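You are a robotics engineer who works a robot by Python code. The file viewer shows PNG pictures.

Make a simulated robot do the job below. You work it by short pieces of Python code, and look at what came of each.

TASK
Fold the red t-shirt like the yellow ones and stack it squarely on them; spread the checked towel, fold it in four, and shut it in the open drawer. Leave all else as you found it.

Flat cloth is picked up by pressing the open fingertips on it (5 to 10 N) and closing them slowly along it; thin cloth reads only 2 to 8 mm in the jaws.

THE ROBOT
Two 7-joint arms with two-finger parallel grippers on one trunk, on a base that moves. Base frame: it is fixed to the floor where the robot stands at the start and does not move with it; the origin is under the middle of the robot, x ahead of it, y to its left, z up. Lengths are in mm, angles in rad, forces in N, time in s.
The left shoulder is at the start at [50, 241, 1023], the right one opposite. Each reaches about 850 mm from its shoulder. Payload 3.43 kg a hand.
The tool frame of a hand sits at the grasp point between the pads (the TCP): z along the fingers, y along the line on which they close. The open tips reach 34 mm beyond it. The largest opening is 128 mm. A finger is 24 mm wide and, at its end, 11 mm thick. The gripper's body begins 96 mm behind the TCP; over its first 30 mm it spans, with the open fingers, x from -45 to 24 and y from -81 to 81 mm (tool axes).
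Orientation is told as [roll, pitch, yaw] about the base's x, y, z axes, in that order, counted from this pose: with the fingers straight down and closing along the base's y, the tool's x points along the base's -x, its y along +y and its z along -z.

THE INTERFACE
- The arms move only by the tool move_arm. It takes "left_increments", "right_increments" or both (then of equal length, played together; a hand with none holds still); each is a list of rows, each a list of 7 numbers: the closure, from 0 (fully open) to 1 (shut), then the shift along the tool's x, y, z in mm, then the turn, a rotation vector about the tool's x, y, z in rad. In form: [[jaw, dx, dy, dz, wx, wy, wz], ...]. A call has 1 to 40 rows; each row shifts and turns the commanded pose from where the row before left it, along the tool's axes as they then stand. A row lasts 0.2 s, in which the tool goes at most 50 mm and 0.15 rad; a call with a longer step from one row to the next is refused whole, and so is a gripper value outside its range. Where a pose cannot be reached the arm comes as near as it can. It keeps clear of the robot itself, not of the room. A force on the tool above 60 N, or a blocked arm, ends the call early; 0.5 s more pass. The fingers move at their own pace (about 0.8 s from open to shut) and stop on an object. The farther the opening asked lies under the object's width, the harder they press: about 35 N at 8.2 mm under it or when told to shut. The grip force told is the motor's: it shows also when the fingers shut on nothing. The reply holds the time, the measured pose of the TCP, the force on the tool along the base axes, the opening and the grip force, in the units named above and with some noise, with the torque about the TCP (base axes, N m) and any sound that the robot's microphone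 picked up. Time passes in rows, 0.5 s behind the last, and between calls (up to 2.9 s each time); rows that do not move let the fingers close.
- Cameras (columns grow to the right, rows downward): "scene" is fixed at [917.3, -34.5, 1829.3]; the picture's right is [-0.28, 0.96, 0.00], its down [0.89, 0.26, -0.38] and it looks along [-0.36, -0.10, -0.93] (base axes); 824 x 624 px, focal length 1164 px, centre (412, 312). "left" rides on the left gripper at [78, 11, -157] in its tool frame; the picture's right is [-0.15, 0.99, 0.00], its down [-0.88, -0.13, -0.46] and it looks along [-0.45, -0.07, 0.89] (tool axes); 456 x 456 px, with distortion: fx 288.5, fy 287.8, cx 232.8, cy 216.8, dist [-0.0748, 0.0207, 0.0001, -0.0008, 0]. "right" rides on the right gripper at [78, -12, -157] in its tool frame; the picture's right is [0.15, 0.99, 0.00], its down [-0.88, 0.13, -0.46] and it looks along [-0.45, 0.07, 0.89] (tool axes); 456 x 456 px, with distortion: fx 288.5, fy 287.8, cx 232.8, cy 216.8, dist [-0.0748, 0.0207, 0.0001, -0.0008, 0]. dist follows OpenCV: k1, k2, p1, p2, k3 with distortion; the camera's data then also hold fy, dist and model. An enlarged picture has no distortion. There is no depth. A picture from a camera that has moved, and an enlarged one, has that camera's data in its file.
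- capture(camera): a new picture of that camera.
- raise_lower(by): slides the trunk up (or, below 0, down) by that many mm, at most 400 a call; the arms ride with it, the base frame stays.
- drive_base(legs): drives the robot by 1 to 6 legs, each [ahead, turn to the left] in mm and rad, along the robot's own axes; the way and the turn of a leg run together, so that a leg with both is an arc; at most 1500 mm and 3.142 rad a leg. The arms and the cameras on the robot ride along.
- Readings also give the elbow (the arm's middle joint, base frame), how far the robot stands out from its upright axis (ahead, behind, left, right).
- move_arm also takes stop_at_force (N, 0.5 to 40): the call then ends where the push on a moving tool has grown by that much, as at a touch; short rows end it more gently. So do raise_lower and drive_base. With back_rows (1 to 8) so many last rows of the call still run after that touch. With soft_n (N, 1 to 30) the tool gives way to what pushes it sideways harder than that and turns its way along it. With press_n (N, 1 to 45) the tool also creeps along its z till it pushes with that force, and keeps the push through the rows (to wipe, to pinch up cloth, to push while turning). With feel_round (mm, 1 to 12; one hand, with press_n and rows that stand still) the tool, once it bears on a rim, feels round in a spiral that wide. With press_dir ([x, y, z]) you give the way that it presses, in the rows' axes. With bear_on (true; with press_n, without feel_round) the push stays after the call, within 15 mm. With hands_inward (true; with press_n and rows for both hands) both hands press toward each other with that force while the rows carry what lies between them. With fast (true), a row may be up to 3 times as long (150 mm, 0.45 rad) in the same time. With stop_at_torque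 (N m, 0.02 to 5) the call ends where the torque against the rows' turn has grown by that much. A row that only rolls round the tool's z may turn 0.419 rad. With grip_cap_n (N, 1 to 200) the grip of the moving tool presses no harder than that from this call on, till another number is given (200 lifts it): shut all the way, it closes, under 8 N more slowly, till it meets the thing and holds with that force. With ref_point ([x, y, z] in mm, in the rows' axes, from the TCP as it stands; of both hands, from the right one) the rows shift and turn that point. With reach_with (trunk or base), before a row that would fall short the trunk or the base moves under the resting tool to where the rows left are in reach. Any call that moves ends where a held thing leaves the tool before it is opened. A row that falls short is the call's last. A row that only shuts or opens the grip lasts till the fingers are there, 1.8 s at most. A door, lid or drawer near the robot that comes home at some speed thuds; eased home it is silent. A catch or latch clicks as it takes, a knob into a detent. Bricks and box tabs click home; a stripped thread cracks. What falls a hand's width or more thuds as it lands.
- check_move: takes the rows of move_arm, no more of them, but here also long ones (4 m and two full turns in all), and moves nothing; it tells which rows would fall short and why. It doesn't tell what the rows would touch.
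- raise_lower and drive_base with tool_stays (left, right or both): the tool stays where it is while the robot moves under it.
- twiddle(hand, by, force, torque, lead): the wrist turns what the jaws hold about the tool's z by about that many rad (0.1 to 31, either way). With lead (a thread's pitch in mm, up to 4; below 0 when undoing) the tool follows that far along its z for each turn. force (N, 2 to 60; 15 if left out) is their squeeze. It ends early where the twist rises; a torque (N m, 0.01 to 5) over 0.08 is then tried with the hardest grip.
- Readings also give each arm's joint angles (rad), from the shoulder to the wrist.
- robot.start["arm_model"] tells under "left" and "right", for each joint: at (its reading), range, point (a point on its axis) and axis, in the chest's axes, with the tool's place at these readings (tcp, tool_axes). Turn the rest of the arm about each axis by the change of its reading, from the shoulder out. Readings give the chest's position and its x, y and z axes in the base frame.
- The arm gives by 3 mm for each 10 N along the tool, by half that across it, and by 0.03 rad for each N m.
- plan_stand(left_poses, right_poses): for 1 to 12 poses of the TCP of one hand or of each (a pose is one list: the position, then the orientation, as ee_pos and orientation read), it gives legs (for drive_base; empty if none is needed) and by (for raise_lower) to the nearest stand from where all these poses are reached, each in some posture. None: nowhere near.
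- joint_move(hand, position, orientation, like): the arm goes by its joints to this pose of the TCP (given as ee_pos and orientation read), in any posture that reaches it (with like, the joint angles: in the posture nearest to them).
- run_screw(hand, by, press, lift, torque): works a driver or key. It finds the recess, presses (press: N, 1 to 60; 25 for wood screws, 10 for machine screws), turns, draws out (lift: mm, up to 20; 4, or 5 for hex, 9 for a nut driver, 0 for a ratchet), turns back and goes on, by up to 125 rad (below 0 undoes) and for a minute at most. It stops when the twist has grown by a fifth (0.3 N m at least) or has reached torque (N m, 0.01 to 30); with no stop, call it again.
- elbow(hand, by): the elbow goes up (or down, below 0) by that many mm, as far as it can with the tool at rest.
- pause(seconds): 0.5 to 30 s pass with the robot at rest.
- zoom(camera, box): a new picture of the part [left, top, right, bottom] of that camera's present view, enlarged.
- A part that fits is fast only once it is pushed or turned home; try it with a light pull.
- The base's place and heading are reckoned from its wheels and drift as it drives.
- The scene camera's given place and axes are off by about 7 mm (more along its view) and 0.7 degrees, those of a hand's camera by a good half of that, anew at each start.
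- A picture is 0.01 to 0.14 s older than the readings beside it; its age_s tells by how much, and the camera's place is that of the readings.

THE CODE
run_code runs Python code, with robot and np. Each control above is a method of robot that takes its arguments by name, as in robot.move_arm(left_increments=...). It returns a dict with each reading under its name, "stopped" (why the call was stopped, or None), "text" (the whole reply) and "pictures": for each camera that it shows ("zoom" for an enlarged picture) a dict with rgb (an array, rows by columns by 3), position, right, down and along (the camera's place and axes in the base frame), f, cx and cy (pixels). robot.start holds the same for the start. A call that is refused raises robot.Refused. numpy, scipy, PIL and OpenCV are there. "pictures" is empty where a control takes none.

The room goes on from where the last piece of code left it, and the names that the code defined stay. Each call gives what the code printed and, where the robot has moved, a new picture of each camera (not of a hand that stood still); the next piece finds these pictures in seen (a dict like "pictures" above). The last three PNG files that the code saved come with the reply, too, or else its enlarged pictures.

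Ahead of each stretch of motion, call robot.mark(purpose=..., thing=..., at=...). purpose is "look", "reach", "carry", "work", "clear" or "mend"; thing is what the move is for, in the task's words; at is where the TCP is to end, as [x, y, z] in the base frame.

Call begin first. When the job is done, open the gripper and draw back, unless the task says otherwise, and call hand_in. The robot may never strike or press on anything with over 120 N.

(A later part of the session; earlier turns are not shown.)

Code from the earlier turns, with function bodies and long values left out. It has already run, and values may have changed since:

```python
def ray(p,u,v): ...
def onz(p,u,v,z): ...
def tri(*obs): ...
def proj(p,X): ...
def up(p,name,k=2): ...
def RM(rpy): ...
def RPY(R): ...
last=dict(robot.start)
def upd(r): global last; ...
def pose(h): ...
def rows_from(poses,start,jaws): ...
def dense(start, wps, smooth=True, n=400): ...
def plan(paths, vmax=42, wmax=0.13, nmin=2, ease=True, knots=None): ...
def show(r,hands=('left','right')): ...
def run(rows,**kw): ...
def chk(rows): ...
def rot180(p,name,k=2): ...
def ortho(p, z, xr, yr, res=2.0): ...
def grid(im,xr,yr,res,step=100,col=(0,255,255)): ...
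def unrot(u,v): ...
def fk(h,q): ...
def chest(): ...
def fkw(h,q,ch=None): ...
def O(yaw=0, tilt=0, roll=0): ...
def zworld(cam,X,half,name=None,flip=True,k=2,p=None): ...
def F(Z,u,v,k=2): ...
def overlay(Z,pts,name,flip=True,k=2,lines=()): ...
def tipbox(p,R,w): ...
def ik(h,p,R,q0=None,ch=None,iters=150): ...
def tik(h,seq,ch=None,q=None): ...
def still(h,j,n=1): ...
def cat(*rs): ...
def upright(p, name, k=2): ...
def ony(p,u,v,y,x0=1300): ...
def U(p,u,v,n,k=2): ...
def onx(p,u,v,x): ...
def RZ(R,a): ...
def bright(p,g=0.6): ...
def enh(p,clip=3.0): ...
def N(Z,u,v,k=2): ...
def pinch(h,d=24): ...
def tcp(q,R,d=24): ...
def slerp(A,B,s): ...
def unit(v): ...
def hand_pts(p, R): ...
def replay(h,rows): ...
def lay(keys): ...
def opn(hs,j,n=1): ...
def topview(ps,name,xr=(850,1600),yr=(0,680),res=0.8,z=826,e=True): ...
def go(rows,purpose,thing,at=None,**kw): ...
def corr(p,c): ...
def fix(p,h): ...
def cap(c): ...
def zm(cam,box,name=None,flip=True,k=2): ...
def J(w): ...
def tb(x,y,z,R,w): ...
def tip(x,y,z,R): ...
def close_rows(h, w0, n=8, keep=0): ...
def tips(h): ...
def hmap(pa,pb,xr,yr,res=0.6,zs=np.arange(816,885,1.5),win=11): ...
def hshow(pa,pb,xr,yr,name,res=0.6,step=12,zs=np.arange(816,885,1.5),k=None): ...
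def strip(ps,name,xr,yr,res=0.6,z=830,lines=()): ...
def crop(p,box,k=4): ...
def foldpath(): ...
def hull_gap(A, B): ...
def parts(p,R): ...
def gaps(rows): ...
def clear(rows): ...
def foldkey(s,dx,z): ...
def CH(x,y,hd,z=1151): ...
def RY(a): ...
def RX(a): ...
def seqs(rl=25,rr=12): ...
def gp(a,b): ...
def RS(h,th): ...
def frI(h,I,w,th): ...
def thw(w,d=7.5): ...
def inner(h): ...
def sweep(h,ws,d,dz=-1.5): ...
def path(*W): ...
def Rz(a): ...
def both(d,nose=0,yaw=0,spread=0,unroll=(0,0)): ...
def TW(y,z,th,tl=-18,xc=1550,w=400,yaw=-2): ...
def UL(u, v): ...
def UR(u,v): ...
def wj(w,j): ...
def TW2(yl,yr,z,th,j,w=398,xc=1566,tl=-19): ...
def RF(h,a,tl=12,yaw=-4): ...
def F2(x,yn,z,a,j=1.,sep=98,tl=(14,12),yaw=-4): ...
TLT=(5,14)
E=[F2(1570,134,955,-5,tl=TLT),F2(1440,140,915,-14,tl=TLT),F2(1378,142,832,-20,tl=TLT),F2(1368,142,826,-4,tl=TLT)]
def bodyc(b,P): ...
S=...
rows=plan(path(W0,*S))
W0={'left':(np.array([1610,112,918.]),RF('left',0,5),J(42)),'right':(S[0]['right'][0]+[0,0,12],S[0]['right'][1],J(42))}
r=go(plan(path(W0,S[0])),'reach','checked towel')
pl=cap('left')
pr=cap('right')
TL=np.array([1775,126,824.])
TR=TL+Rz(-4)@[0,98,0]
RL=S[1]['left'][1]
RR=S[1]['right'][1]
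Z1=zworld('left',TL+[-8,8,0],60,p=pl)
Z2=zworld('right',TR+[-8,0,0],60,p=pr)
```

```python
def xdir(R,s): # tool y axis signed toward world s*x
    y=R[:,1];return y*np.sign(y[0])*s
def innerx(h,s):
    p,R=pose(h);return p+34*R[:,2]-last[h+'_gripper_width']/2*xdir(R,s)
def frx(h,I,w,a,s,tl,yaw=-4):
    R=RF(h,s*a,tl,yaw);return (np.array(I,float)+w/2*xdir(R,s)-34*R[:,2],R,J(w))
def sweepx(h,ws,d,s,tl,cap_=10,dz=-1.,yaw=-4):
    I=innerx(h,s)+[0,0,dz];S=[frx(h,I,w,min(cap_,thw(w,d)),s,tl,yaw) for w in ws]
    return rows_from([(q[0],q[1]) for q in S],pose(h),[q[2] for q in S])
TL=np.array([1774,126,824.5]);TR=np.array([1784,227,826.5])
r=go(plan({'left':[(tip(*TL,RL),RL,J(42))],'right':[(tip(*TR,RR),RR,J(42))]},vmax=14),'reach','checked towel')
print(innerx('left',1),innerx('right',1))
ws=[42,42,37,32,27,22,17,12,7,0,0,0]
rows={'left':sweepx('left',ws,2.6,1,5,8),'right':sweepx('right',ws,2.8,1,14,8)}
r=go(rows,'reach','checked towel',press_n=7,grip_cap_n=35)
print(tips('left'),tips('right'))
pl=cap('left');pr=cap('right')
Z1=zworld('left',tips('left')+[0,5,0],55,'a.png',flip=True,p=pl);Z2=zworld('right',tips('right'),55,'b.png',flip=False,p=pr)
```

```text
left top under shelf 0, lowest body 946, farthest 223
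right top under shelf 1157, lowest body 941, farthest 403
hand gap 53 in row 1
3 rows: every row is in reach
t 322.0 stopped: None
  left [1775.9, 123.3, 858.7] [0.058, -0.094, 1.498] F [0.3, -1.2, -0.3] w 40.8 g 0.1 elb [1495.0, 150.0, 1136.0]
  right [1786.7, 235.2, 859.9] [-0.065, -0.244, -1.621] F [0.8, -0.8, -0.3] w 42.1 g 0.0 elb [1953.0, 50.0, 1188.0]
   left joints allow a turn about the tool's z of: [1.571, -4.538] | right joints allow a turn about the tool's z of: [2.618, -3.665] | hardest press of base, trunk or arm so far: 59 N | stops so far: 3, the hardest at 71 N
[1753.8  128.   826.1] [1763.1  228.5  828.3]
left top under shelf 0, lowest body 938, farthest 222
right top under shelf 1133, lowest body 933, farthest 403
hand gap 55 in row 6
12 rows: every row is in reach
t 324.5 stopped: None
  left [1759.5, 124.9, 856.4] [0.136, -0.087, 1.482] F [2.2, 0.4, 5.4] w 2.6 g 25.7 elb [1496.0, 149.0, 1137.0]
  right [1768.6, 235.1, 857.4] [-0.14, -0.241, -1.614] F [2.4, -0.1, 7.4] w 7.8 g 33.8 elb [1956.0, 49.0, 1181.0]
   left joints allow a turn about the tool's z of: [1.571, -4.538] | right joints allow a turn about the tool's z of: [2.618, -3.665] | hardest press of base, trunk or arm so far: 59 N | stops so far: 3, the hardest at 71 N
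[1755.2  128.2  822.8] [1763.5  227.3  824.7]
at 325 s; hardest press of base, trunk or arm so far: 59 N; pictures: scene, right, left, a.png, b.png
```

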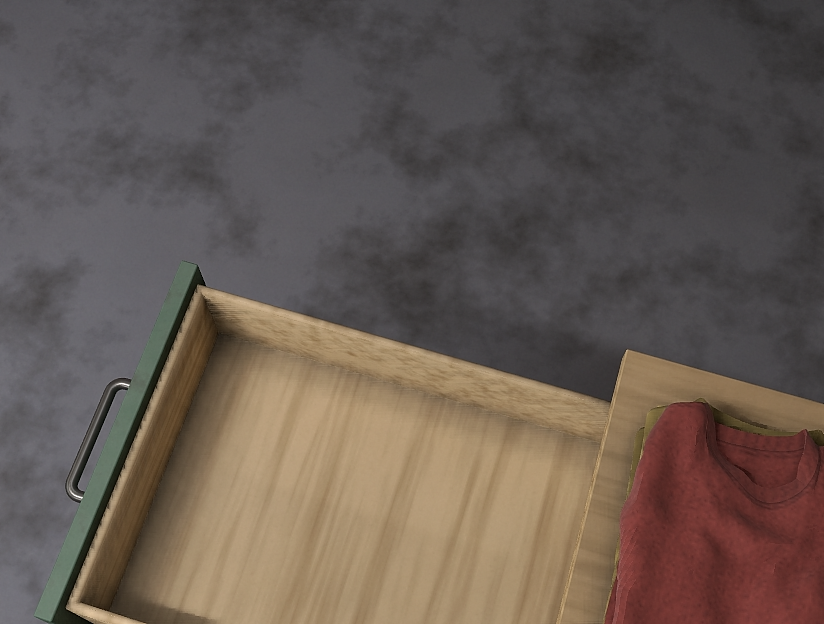

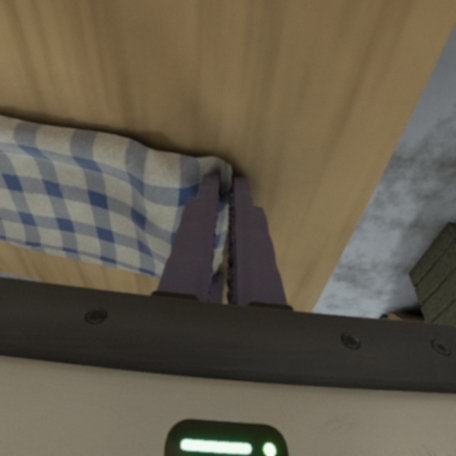

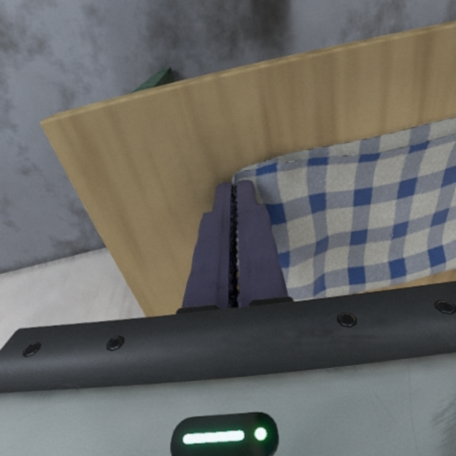

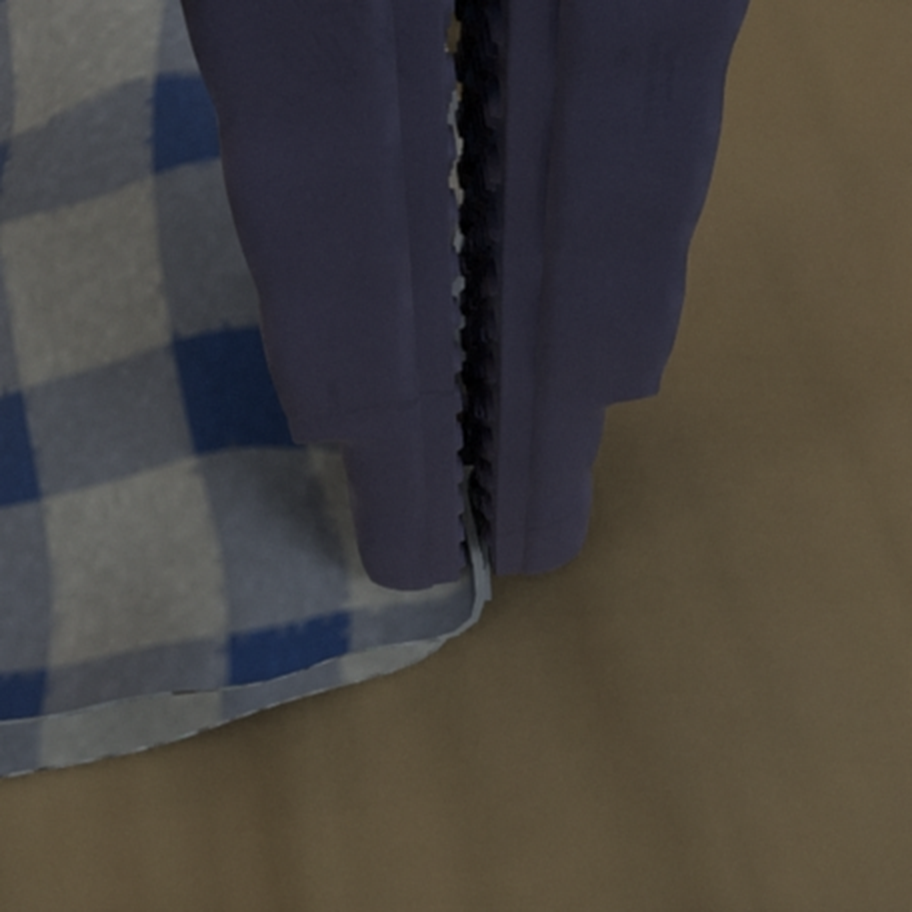

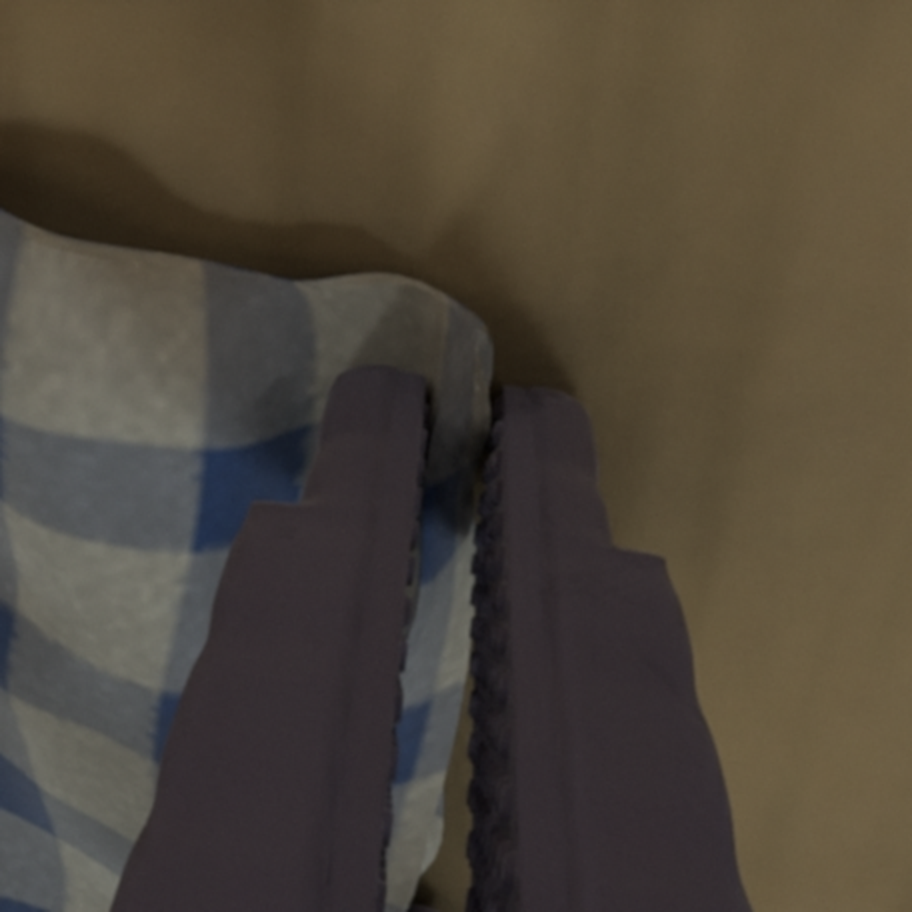

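```python
T0={h:tips(h) for h in ('left','right')};R0h={h:pose(h)[1] for h in T0}
r=go(plan(path(both([-4,0,22])),vmax=10),'work','checked towel',grip_cap_n=30)
pl=cap('left');pr=cap('right')
Z1=zworld('left',tips('left')+[0,5,0],55,'a.png',flip=True,p=pl);Z2=zworld('right',tips('right'),55,'b.png',flip=False,p=pr)
```

```text
left top under shelf 0, lowest body 945, farthest 223
right top under shelf 1152, lowest body 940, farthest 402
hand gap 54 in row 1
3 rows: every row is in reach
t 325.6 stopped: None
  left [1754.7, 125.0, 875.7] [0.138, -0.084, 1.483] F [-0.1, -0.1, 0.1] w 2.6 g 25.6 elb [1492.0, 152.0, 1148.0]
  right [1764.1, 235.5, 877.4] [-0.14, -0.243, -1.614] F [1.6, 0.1, -1.9] w 7.3 g 31.6 elb [1955.0, 48.0, 1191.0]
   left joints allow a turn about the tool's z of: [1.571, -4.363] | right joints allow a turn about the tool's z of: [2.618, -3.665] | hardest press of base, trunk or arm so far: 59 N | stops so far: 3, the hardest at 71 N
at 326 s; hardest press of base, trunk or arm so far: 59 N; pictures: scene, right, left, a.png, b.png
```

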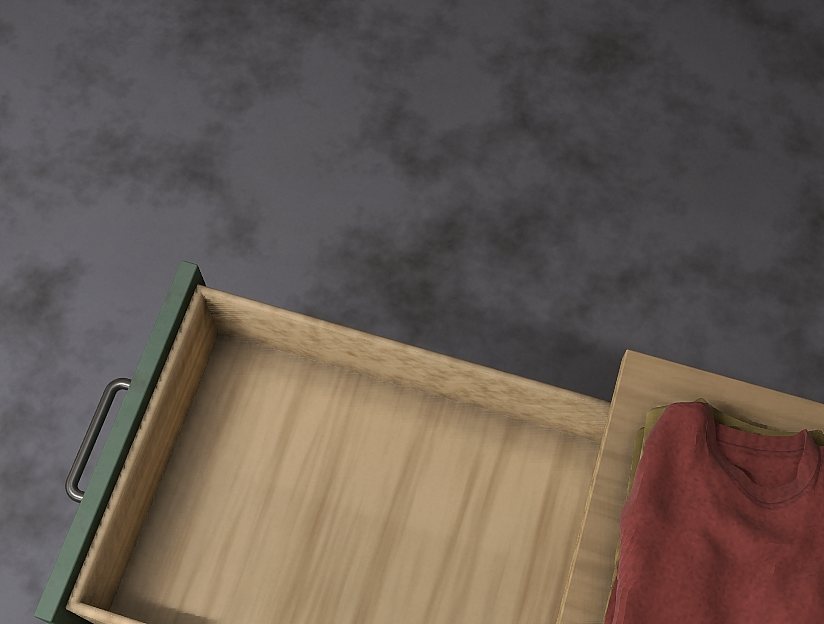

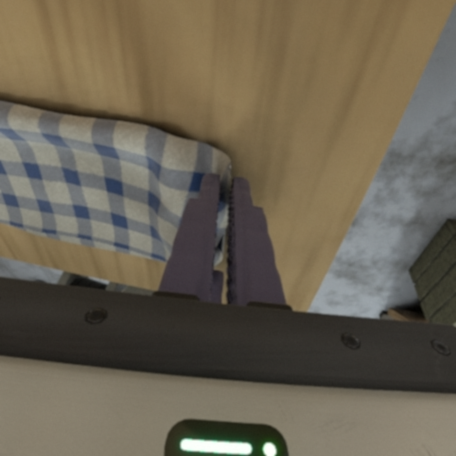

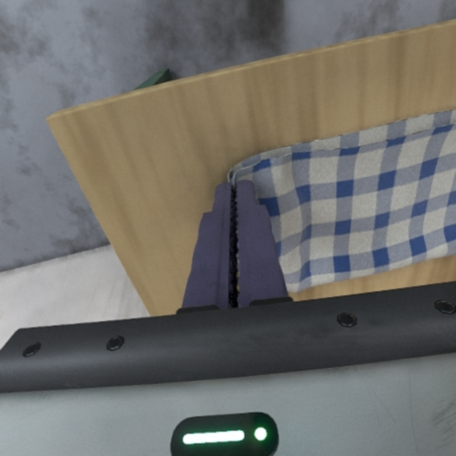

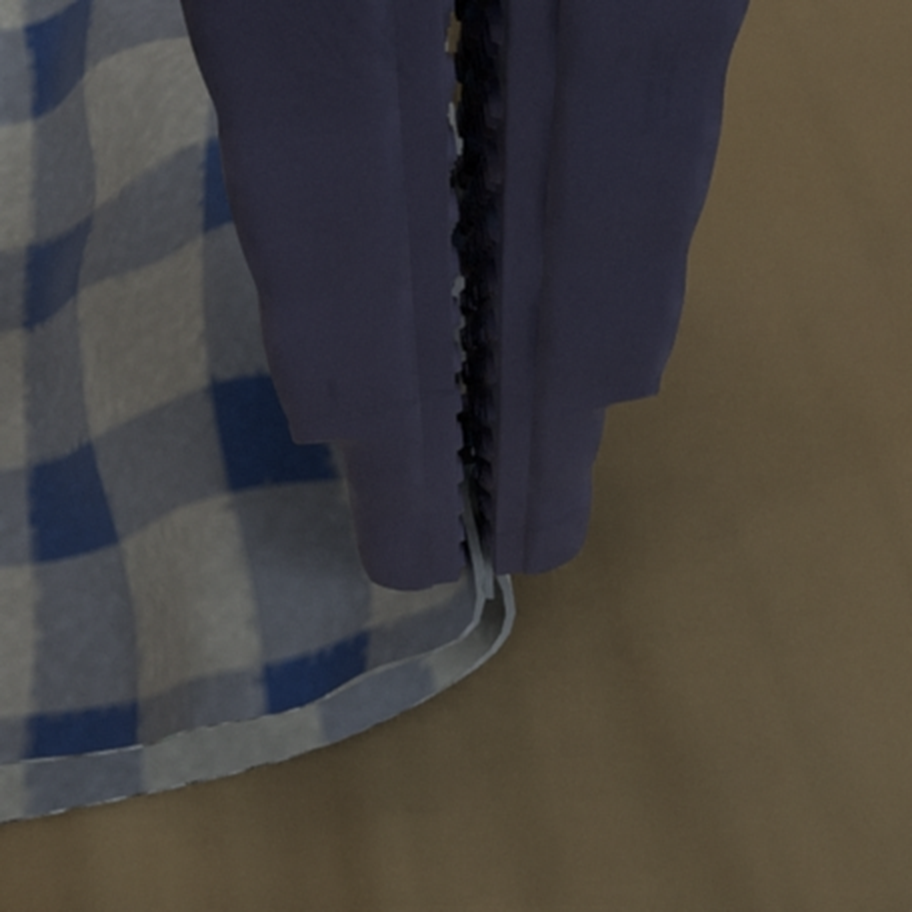

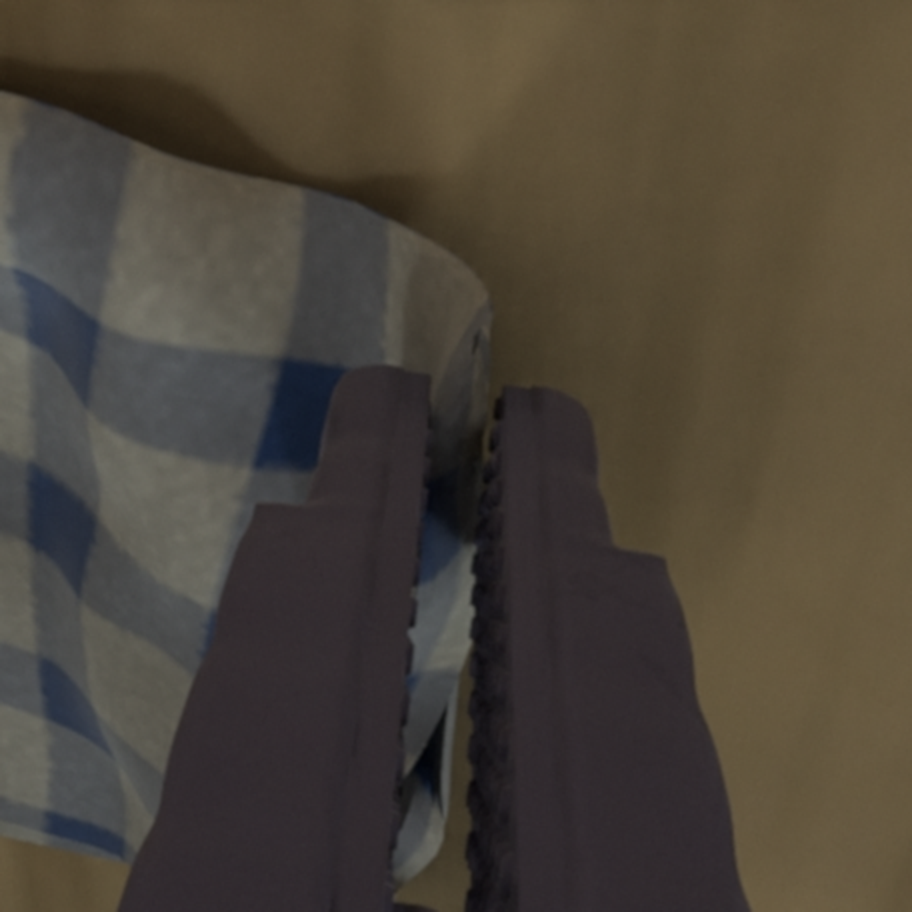

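```python
print(T0)
W=[both([-50,2,85],-4),both([-135,7,125],-10,-1)]
r=go(plan(path(*W),vmax=28),'work','checked towel')
robot.mark(purpose='work',thing='checked towel',at=[float(x) for x in pose('right')[0]])
r=upd(robot.drive_base(legs=[[0,0.83]],tool_stays='both'));show(r);print(last['robot x, y, heading'])
pl=cap('left');pr=cap('right')
strip([pl,pr],'c.png',(1300,1800),(70,320),res=0.5,z=825)
print(tips('left'),tips('right'))
```

```text
{'left': array([1755.2,  128.2,  822.8]), 'right': array([1763.5,  227.3,  824.7])}
left top under shelf 0, lowest body 966, farthest 249
right top under shelf 1258, lowest body 962, farthest 404
hand gap 54 in row 6
8 rows: every row is in reach
t 327.7 stopped: None
  left [1617.7, 131.5, 982.3] [-0.037, -0.105, 1.484] F [0.4, 0.1, -1.8] w 2.6 g 26.3 elb [1316.0, 180.0, 1194.0]
  right [1629.4, 241.6, 982.1] [0.033, -0.227, -1.672] F [-0.1, 0.6, -0.2] w 7.3 g 31.9 elb [1822.0, 68.0, 1238.0]
   left joints allow a turn about the tool's z of: [1.571, -4.363] | right joints allow a turn about the tool's z of: [2.269, -3.84] | hardest press of base, trunk or arm so far: 59 N | stops so far: 3, the hardest at 71 N
t 333.3 stopped: None
  left [1622.5, 131.3, 981.6] [-0.035, -0.101, 1.47] F [-0.4, -1.3, -0.4] w 2.6 g 26.0 elb [1319.0, 43.0, 1194.0]
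  right [1635.9, 240.8, 981.8] [0.037, -0.227, -1.688] F [0.3, 0.6, -1.4] w 7.3 g 31.8 elb [1900.0, 168.0, 1269.0]
   hardest press of base, trunk or arm so far: 59 N | stops so far: 3, the hardest at 71 N | cut short: leg 1
[1576.3, -229.5, 1.928]
[1624.   134.6  947.8] [1636.3  233.1  948.7]
at 333 s; hardest press of base, trunk or arm so far: 59 N; pictures: scene, right, left, c.png
```

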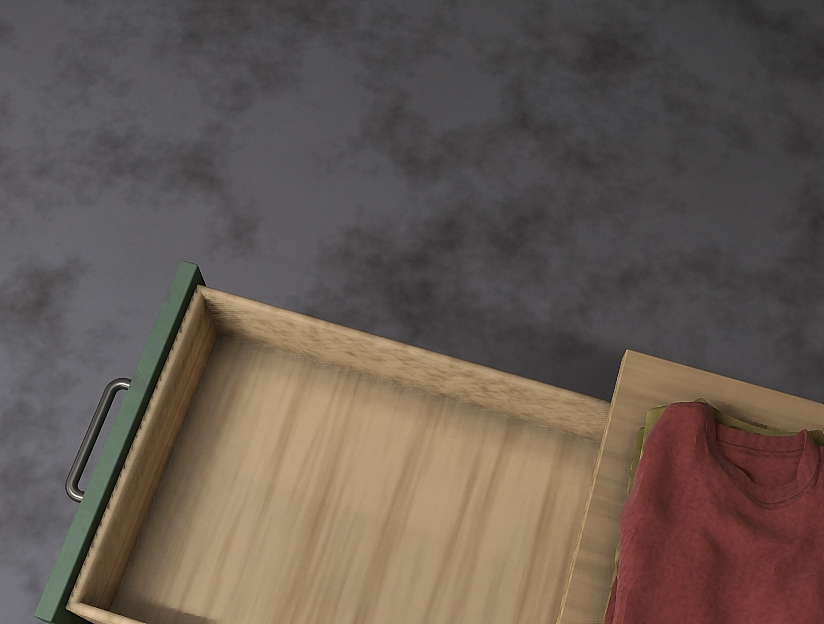

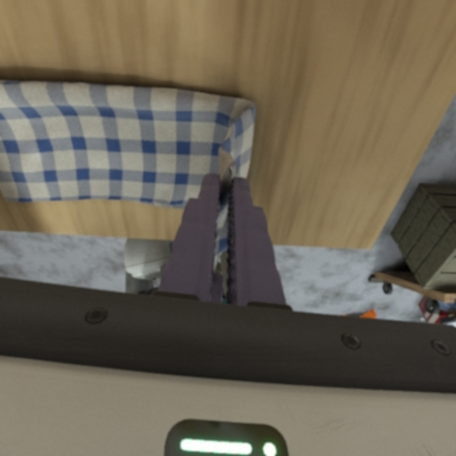

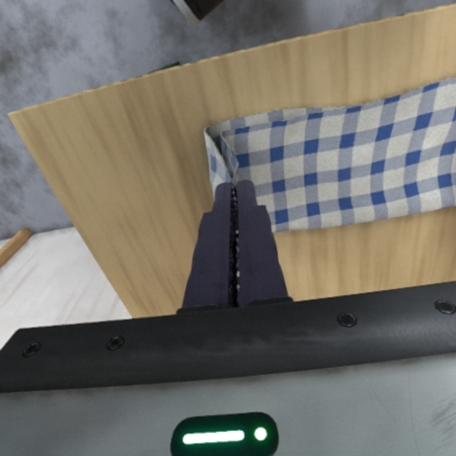

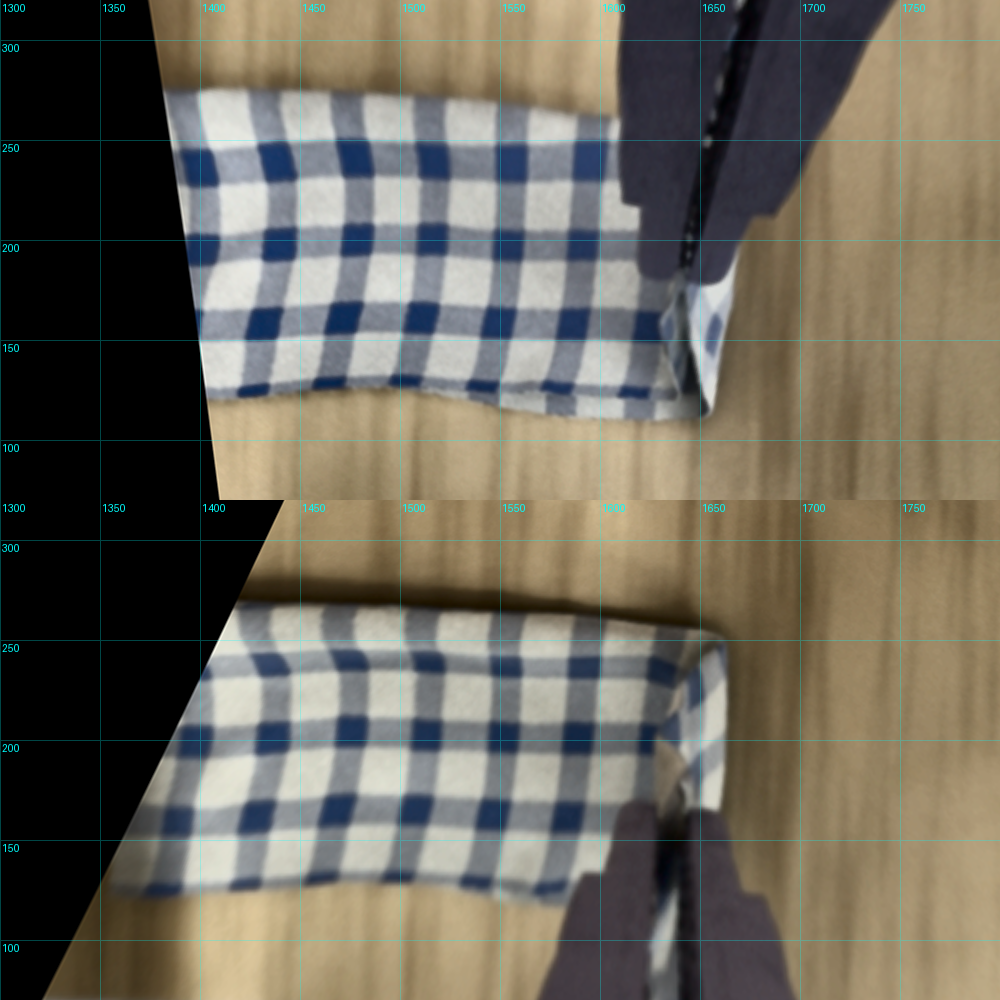

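```python
W=[both([-200,12,130],-14,-2),both([-290,16,98],-20,-2.5),both([-355,18,45],-24,-2.5),both([-373,18,10],-24,-2.5)]
for h in ('left','right'): tik(h,[w[h] for w in W])
rows=plan(path(*W),vmax=28);clear(rows);_=chk(rows)
print(r['text'])
```

```text
left [1549.4  137.2  986.5] [1.66, 0.03, -1.44, 1.72, -1.52, 1.55, -1.91] err 0 0.00 elbow [1235.5   28.4 1183.5]
left [1455.5  141.5  953.9] [1.54, 0.38, -1.44, 1.88, -1.55, 1.45, -2.11] err 0 0.00 elbow [1140.7  -21.6 1146.5]
left [1388.2  143.6  900.3] [1.41, 0.6, -1.46, 1.89, -1.58, 1.34, -2.33] err 0 0.00 elbow [1092.8  -73.4 1111.2]
left [1370.2  143.6  865.3] [1.35, 0.64, -1.5, 1.87, -1.63, 1.29, -2.4] err 0 0.00 elbow [1086.3  -86.  1096. ]
right [1562.5  247.   987.7] [2.06, 0.47, -2.09, 1.52, -0.92, 1.49, 1.32] err 0 0.00 elbow [1814.8  187.1 1277.4]
right [1469.6  251.1  955.2] [1.91, 0.1, -2.09, 1.11, -0.88, 1.58, 1.33] err 0 0.00 elbow [1695.3  186.5 1244.9]
right [1402.4  253.2  901.6] [1.67, -0.26, -2.14, 0.51, -0.91, 1.72, 1.2] err 0 0.00 elbow [1592.7  146.6 1170.2]
right [1384.4  253.2  866.6] [1.45, -0.33, -1.57, 0.31, -1.57, 1.81, 1.16] err 5 0.01 elbow [1573.5  128.2 1119.1]
left top under shelf 0, lowest body 930, farthest 190
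right top under shelf 1264, lowest body 928, farthest 408
hand gap 53 in row 1
12 rows: right hand would fall short: row 11, 12 (row 11: the arm would meet the robot's body; short by 17.0 mm and 0.0 rad; no clear posture reaches the last pose from here; it does with the base 100.0 mm ahead and 0.0 to the left and the trunk moved by -150.0; it does with the tool turned by [0.087, 0.506, -0.105] rad about the base axes; with reach_with the robot looks for a place from which the rows are in reach)
t: 333.3
left_ee_pos: [1622.5, 131.3, 981.6]
left_orientation: [-0.035, -0.101, 1.47]
left_wrist_force: [-0.4, -1.3, -0.4]
left_wrist_torque: [0.38, 0.05, 0.16]
left_gripper_width: 2.6
left_gripper_force: 26.0
left_joint angles: [1.703, -0.243, -1.478, 1.524, -1.534, 1.578, -1.831]
left_elbow: [1319.0, 43.0, 1194.0]
right_ee_pos: [1635.9, 240.8, 981.8]
right_orientation: [0.037, -0.227, -1.688]
right_wrist_force: [0.3, 0.6, -1.4]
right_wrist_torque: [-0.17, 0.1, 0.04]
right_gripper_width: 7.3
right_gripper_force: 31.8
right_joint angles: [2.128, 0.752, -2.14, 1.744, -0.988, 1.452, 1.269]
right_elbow: [1900.0, 168.0, 1269.0]
trunk travel left (down, up): [-324.0, 77.0]
robot x, y, heading: [1576.3, -229.5, 1.928]
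stands out: [550.0, 280.0, 300.0, 510.0]
chest position: [1577.6, -227.0, 1152.5]
chest axes: [[-0.3498, 0.9368, -0.0001], [-0.9368, -0.3498, -0.0001], [-0.0001, 0.0, 1.0]]
hardest press of base, trunk or arm so far: 59 N
stops so far: 3, the hardest at 71 N
cut short: leg 1
at 333 s; hardest press of base, trunk or arm so far: 59 N; pictures: scene
```

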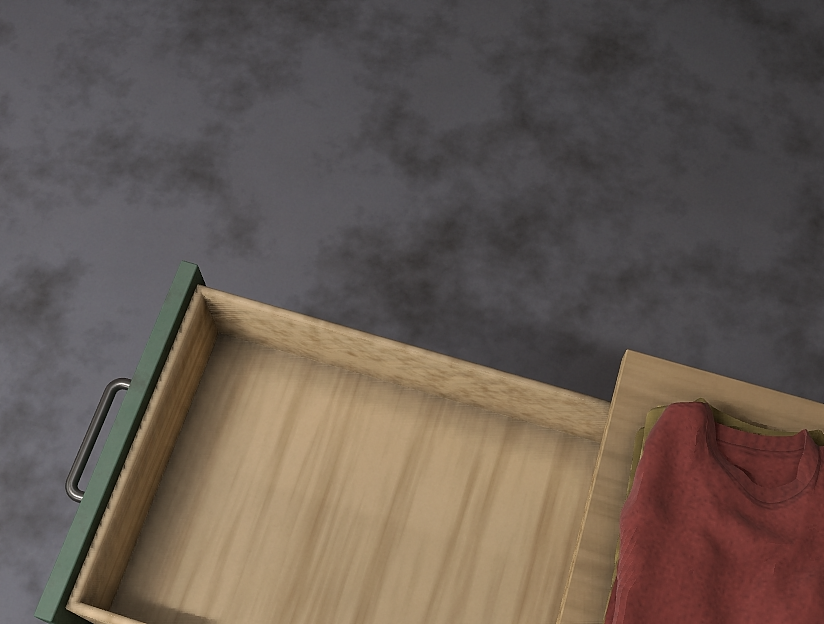

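```python
r=go(plan(path(*W[:2]),vmax=28),'work','checked towel')
r=upd(robot.drive_base(legs=[[20,0.35]],tool_stays='both'));show(r);print(last['robot x, y, heading'])
print(tips('left'),tips('right'))
pl=cap('left');pr=cap('right')
strip([pl,pr],'c.png',(1300,1700),(70,320),res=0.45,z=825)
```

```text
left top under shelf 0, lowest body 1026, farthest 190
right top under shelf 1264, lowest body 1024, farthest 408
hand gap 53 in row 1
8 rows: every row is in reach
t 335.3 stopped: None
  left [1455.3, 140.7, 953.9] [-0.206, -0.115, 1.471] F [0.2, -1.6, -0.2] w 2.6 g 25.7 elb [1141.0, -21.0, 1146.0]
  right [1469.8, 250.8, 954.8] [0.215, -0.209, -1.742] F [0.7, -0.5, 1.1] w 7.3 g 31.3 elb [1698.0, 188.0, 1242.0]
   left joints allow a turn about the tool's z of: [0.873, -5.061] | right joints allow a turn about the tool's z of: [1.92, -4.363] | hardest press of base, trunk or arm so far: 59 N | stops so far: 3, the hardest at 71 N
t 338.9 stopped: None
  left [1455.5, 141.3, 954.1] [-0.209, -0.112, 1.477] F [0.3, -1.3, 0.1] w 2.6 g 25.9 elb [1176.0, -72.0, 1148.0]
  right [1469.9, 251.1, 955.0] [0.222, -0.211, -1.738] F [0.0, 0.7, 0.0] w 7.3 g 31.4 elb [1712.0, 272.0, 1270.0]
   hardest press of base, trunk or arm so far: 59 N | stops so far: 3, the hardest at 71 N
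[1567.0, -207.0, 2.277]
[1462.9  144.3  921. ] [1476.1  243.   922.6]
at 339 s; hardest press of base, trunk or arm so far: 59 N; pictures: scene, right, left, c.png
```

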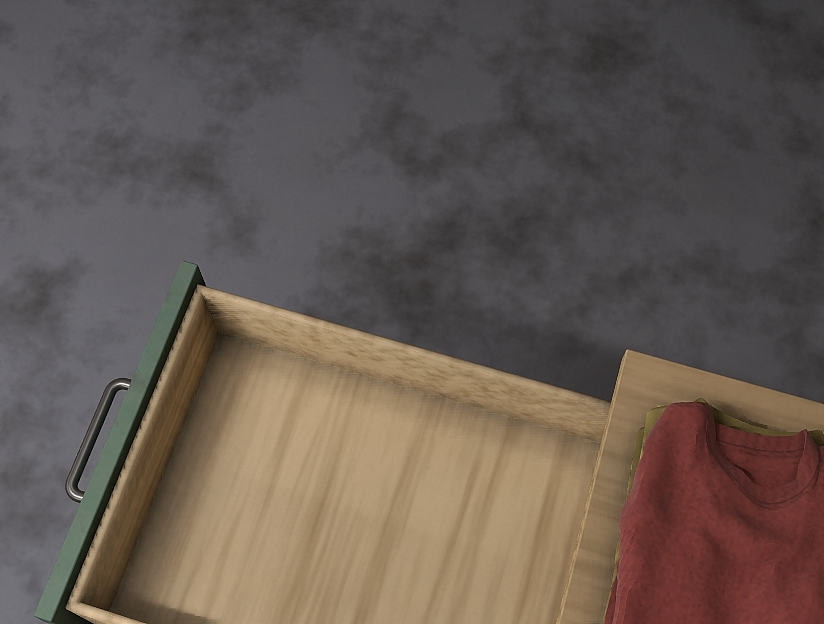

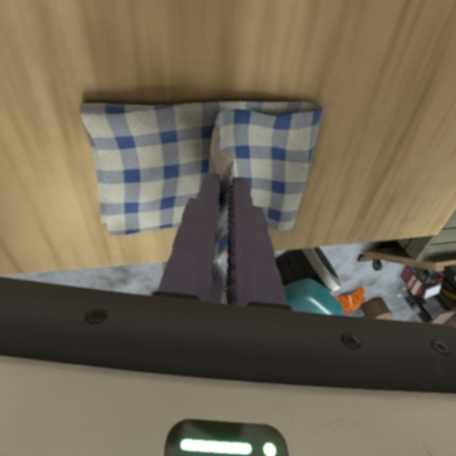

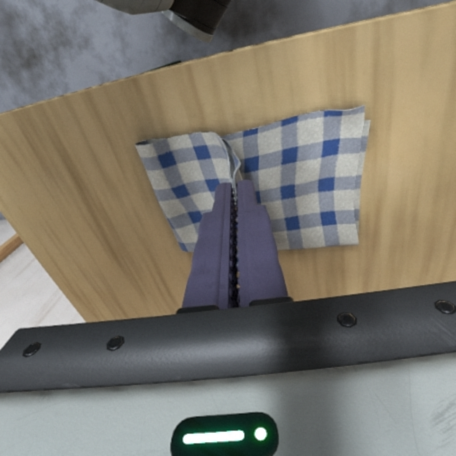

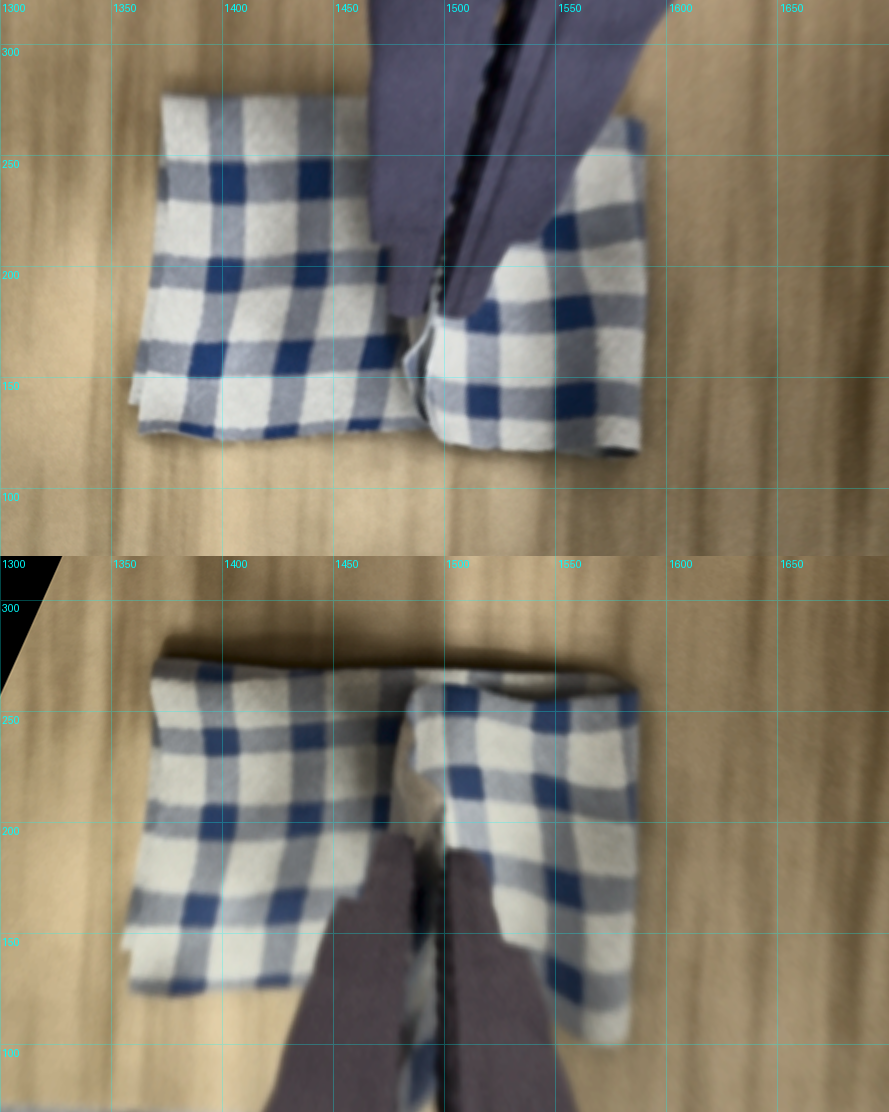

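```python
W=[both([-345,21,52],-26,-1.5),both([-372,23,11],-28,-1.2)]
r=go(plan(path(*W),vmax=20),'work','checked towel')
print(tips('left'),tips('right'))
pl=cap('left');pr=cap('right')
strip([pl,pr],'c.png',(1300,1700),(70,320),res=0.45,z=827)
Z1=zworld('left',tips('left')+[5,5,0],60,'a.png',flip=True,p=pl);Z2=zworld('right',tips('right')+[5,0,0],60,'b.png',flip=False,p=pr)
```

```text
left top under shelf 0, lowest body 923, farthest 191
right top under shelf 1315, lowest body 921, farthest 411
hand gap 54 in row 8
8 rows: every row is in reach
t 341.0 stopped: None
  left [1370.3, 148.2, 865.4] [-0.354, -0.117, 1.513] F [0.7, -1.3, 0.2] w 2.6 g 25.3 elb [1126.0, -127.0, 1083.0]
  right [1381.4, 258.2, 866.9] [0.356, -0.192, -1.744] F [1.7, 0.5, 0.3] w 7.3 g 31.9 elb [1581.0, 260.0, 1196.0]
   left joints allow a turn about the tool's z of: [0.349, -5.585] | right joints allow a turn about the tool's z of: [1.571, -4.538] | hardest press of base, trunk or arm so far: 59 N | stops so far: 3, the hardest at 71 N
[1382.3  151.2  833.7] [1392.   250.2  835.6]
at 341 s; hardest press of base, trunk or arm so far: 59 N; pictures: scene, right, left, c.png, a.png, b.png
```

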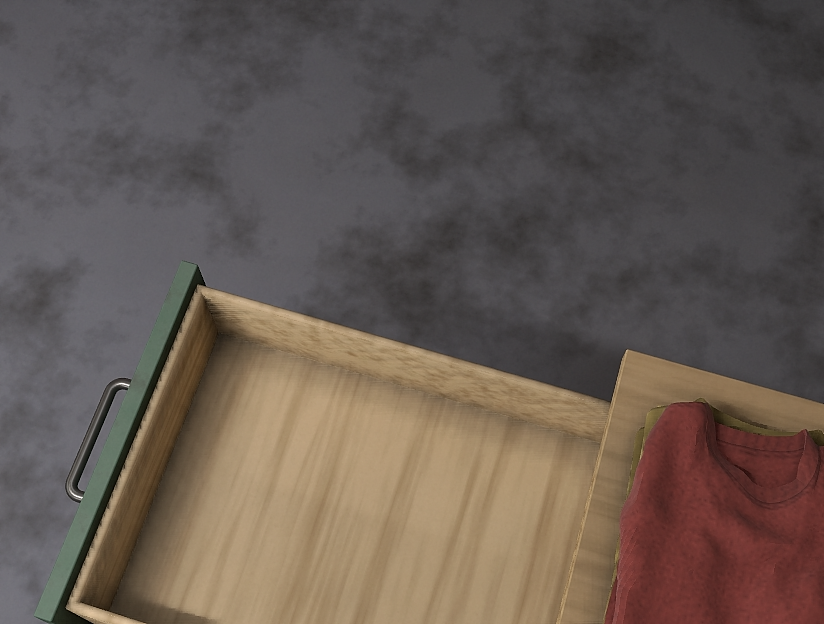

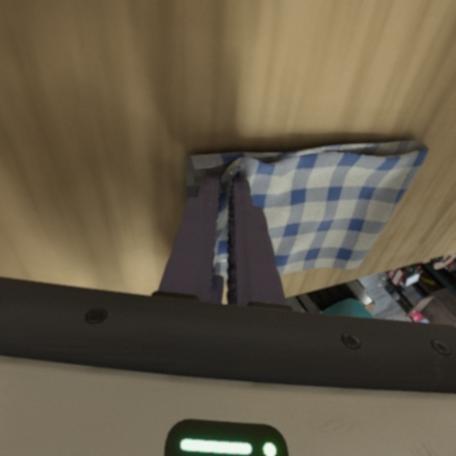

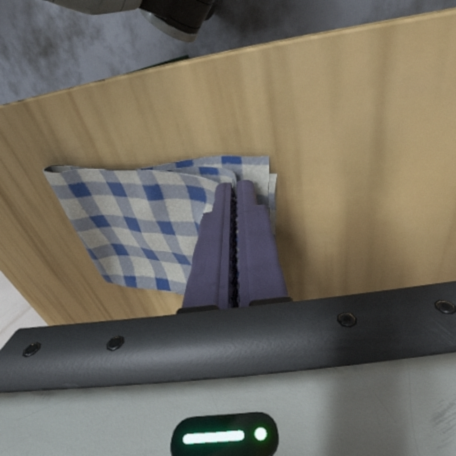

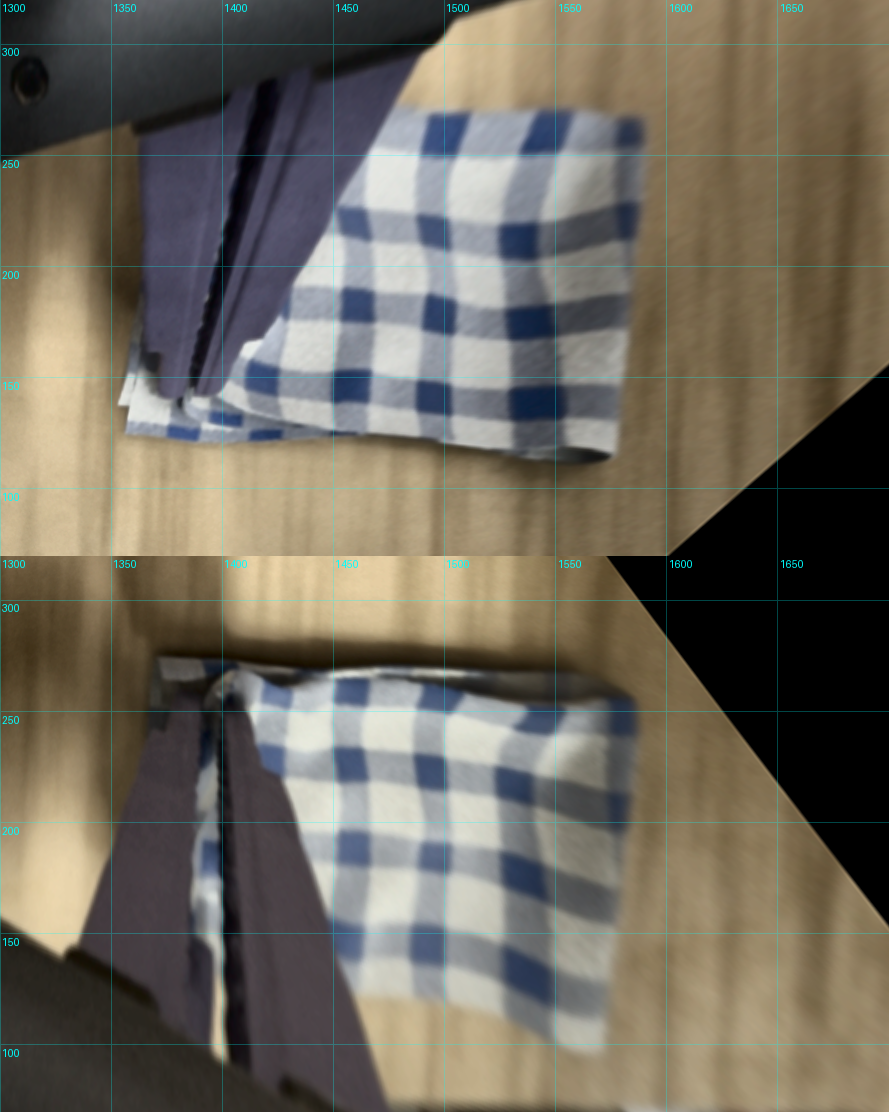

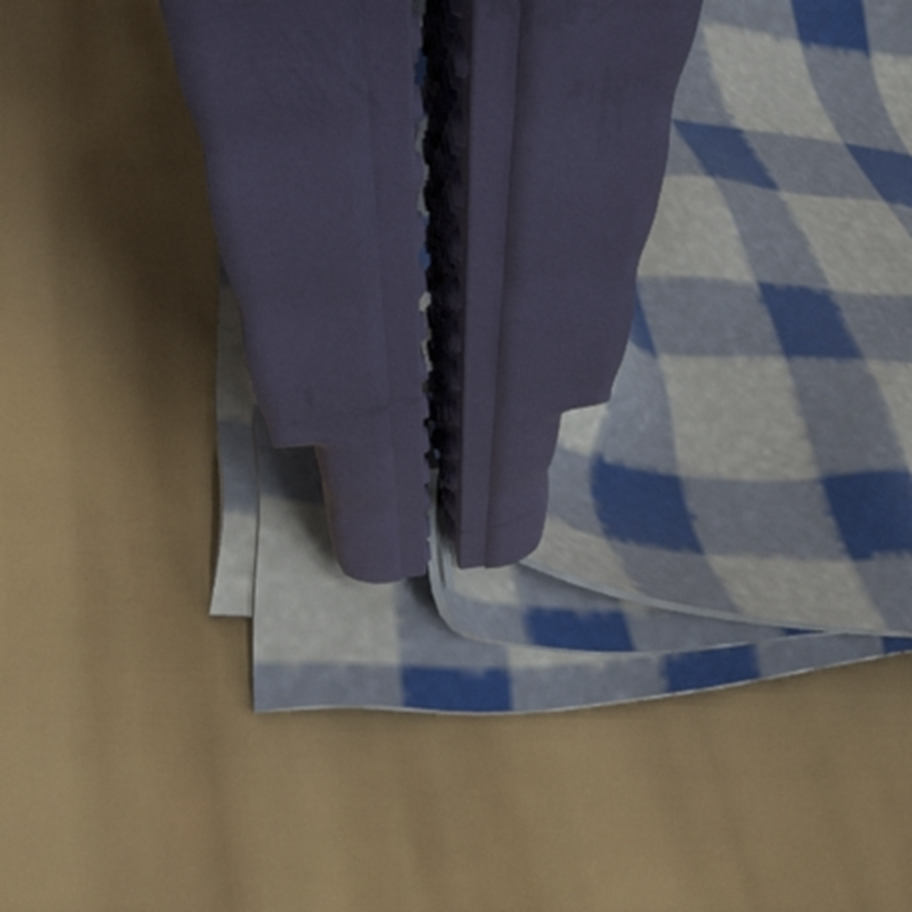

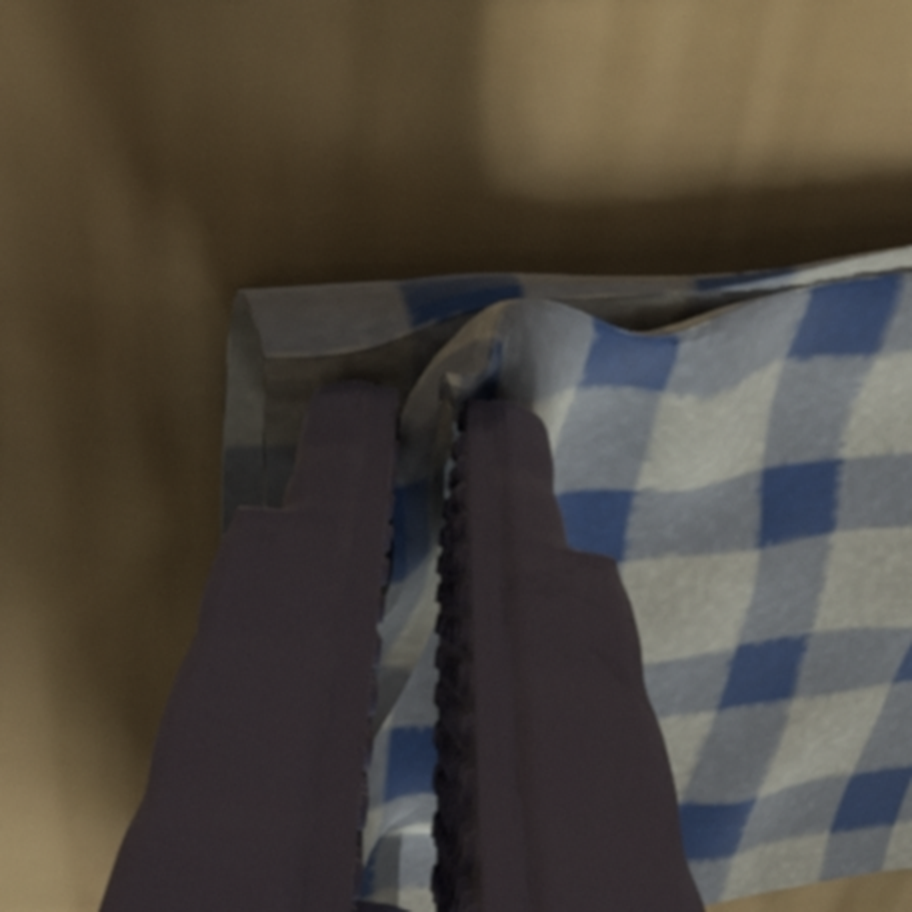

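```python
IL=innerx('left',-1);IR=innerx('right',-1);print(IL,IR)
rows=plan({'left':[frx('left',IL+[0,0,8],30,14,-1,5,-5),frx('left',IL+[-2,0,30],48,6,-1,5,-5)],'right':[frx('right',IR+[0,0,9],30,14,-1,14,-5),frx('right',IR+[-2,0,30],48,6,-1,14,-5)]},vmax=8,wmax=0.05)
r=go(rows,'clear','checked towel')
pl=cap('left');pr=cap('right')
strip([pl,pr],'c.png',(1300,1700),(70,320),res=0.45,z=827)
Z1=zworld('left',[1385,155,828],60,'a.png',flip=True,p=pl);Z2=zworld('right',[1395,245,828],60,'b.png',flip=False,p=pr)
```

```text
[1383.5  151.1  834.2] [1395.4  249.8  836.9]
left top under shelf 0, lowest body 925, farthest 199
right top under shelf 1263, lowest body 924, farthest 416
hand gap 53 in row 1
7 rows: every row is in reach
t 343.1 stopped: None
  left [1353.8, 150.8, 895.3] [-0.108, -0.092, 1.49] F [0.6, -1.4, -0.8] w 46.3 g 0.1 elb [1139.0, -104.0, 1127.0]
  right [1367.0, 260.5, 897.6] [0.105, -0.243, -1.686] F [1.0, 1.3, -0.9] w 48.9 g 0.1 elb [1632.0, 276.0, 1217.0]
   left joints allow a turn about the tool's z of: [0.524, -5.585] | right joints allow a turn about the tool's z of: [1.571, -4.538] | hardest press of base, trunk or arm so far: 59 N | stops so far: 3, the hardest at 71 N
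at 343 s; hardest press of base, trunk or arm so far: 59 N; pictures: scene, right, left, c.png, a.png, b.png
```

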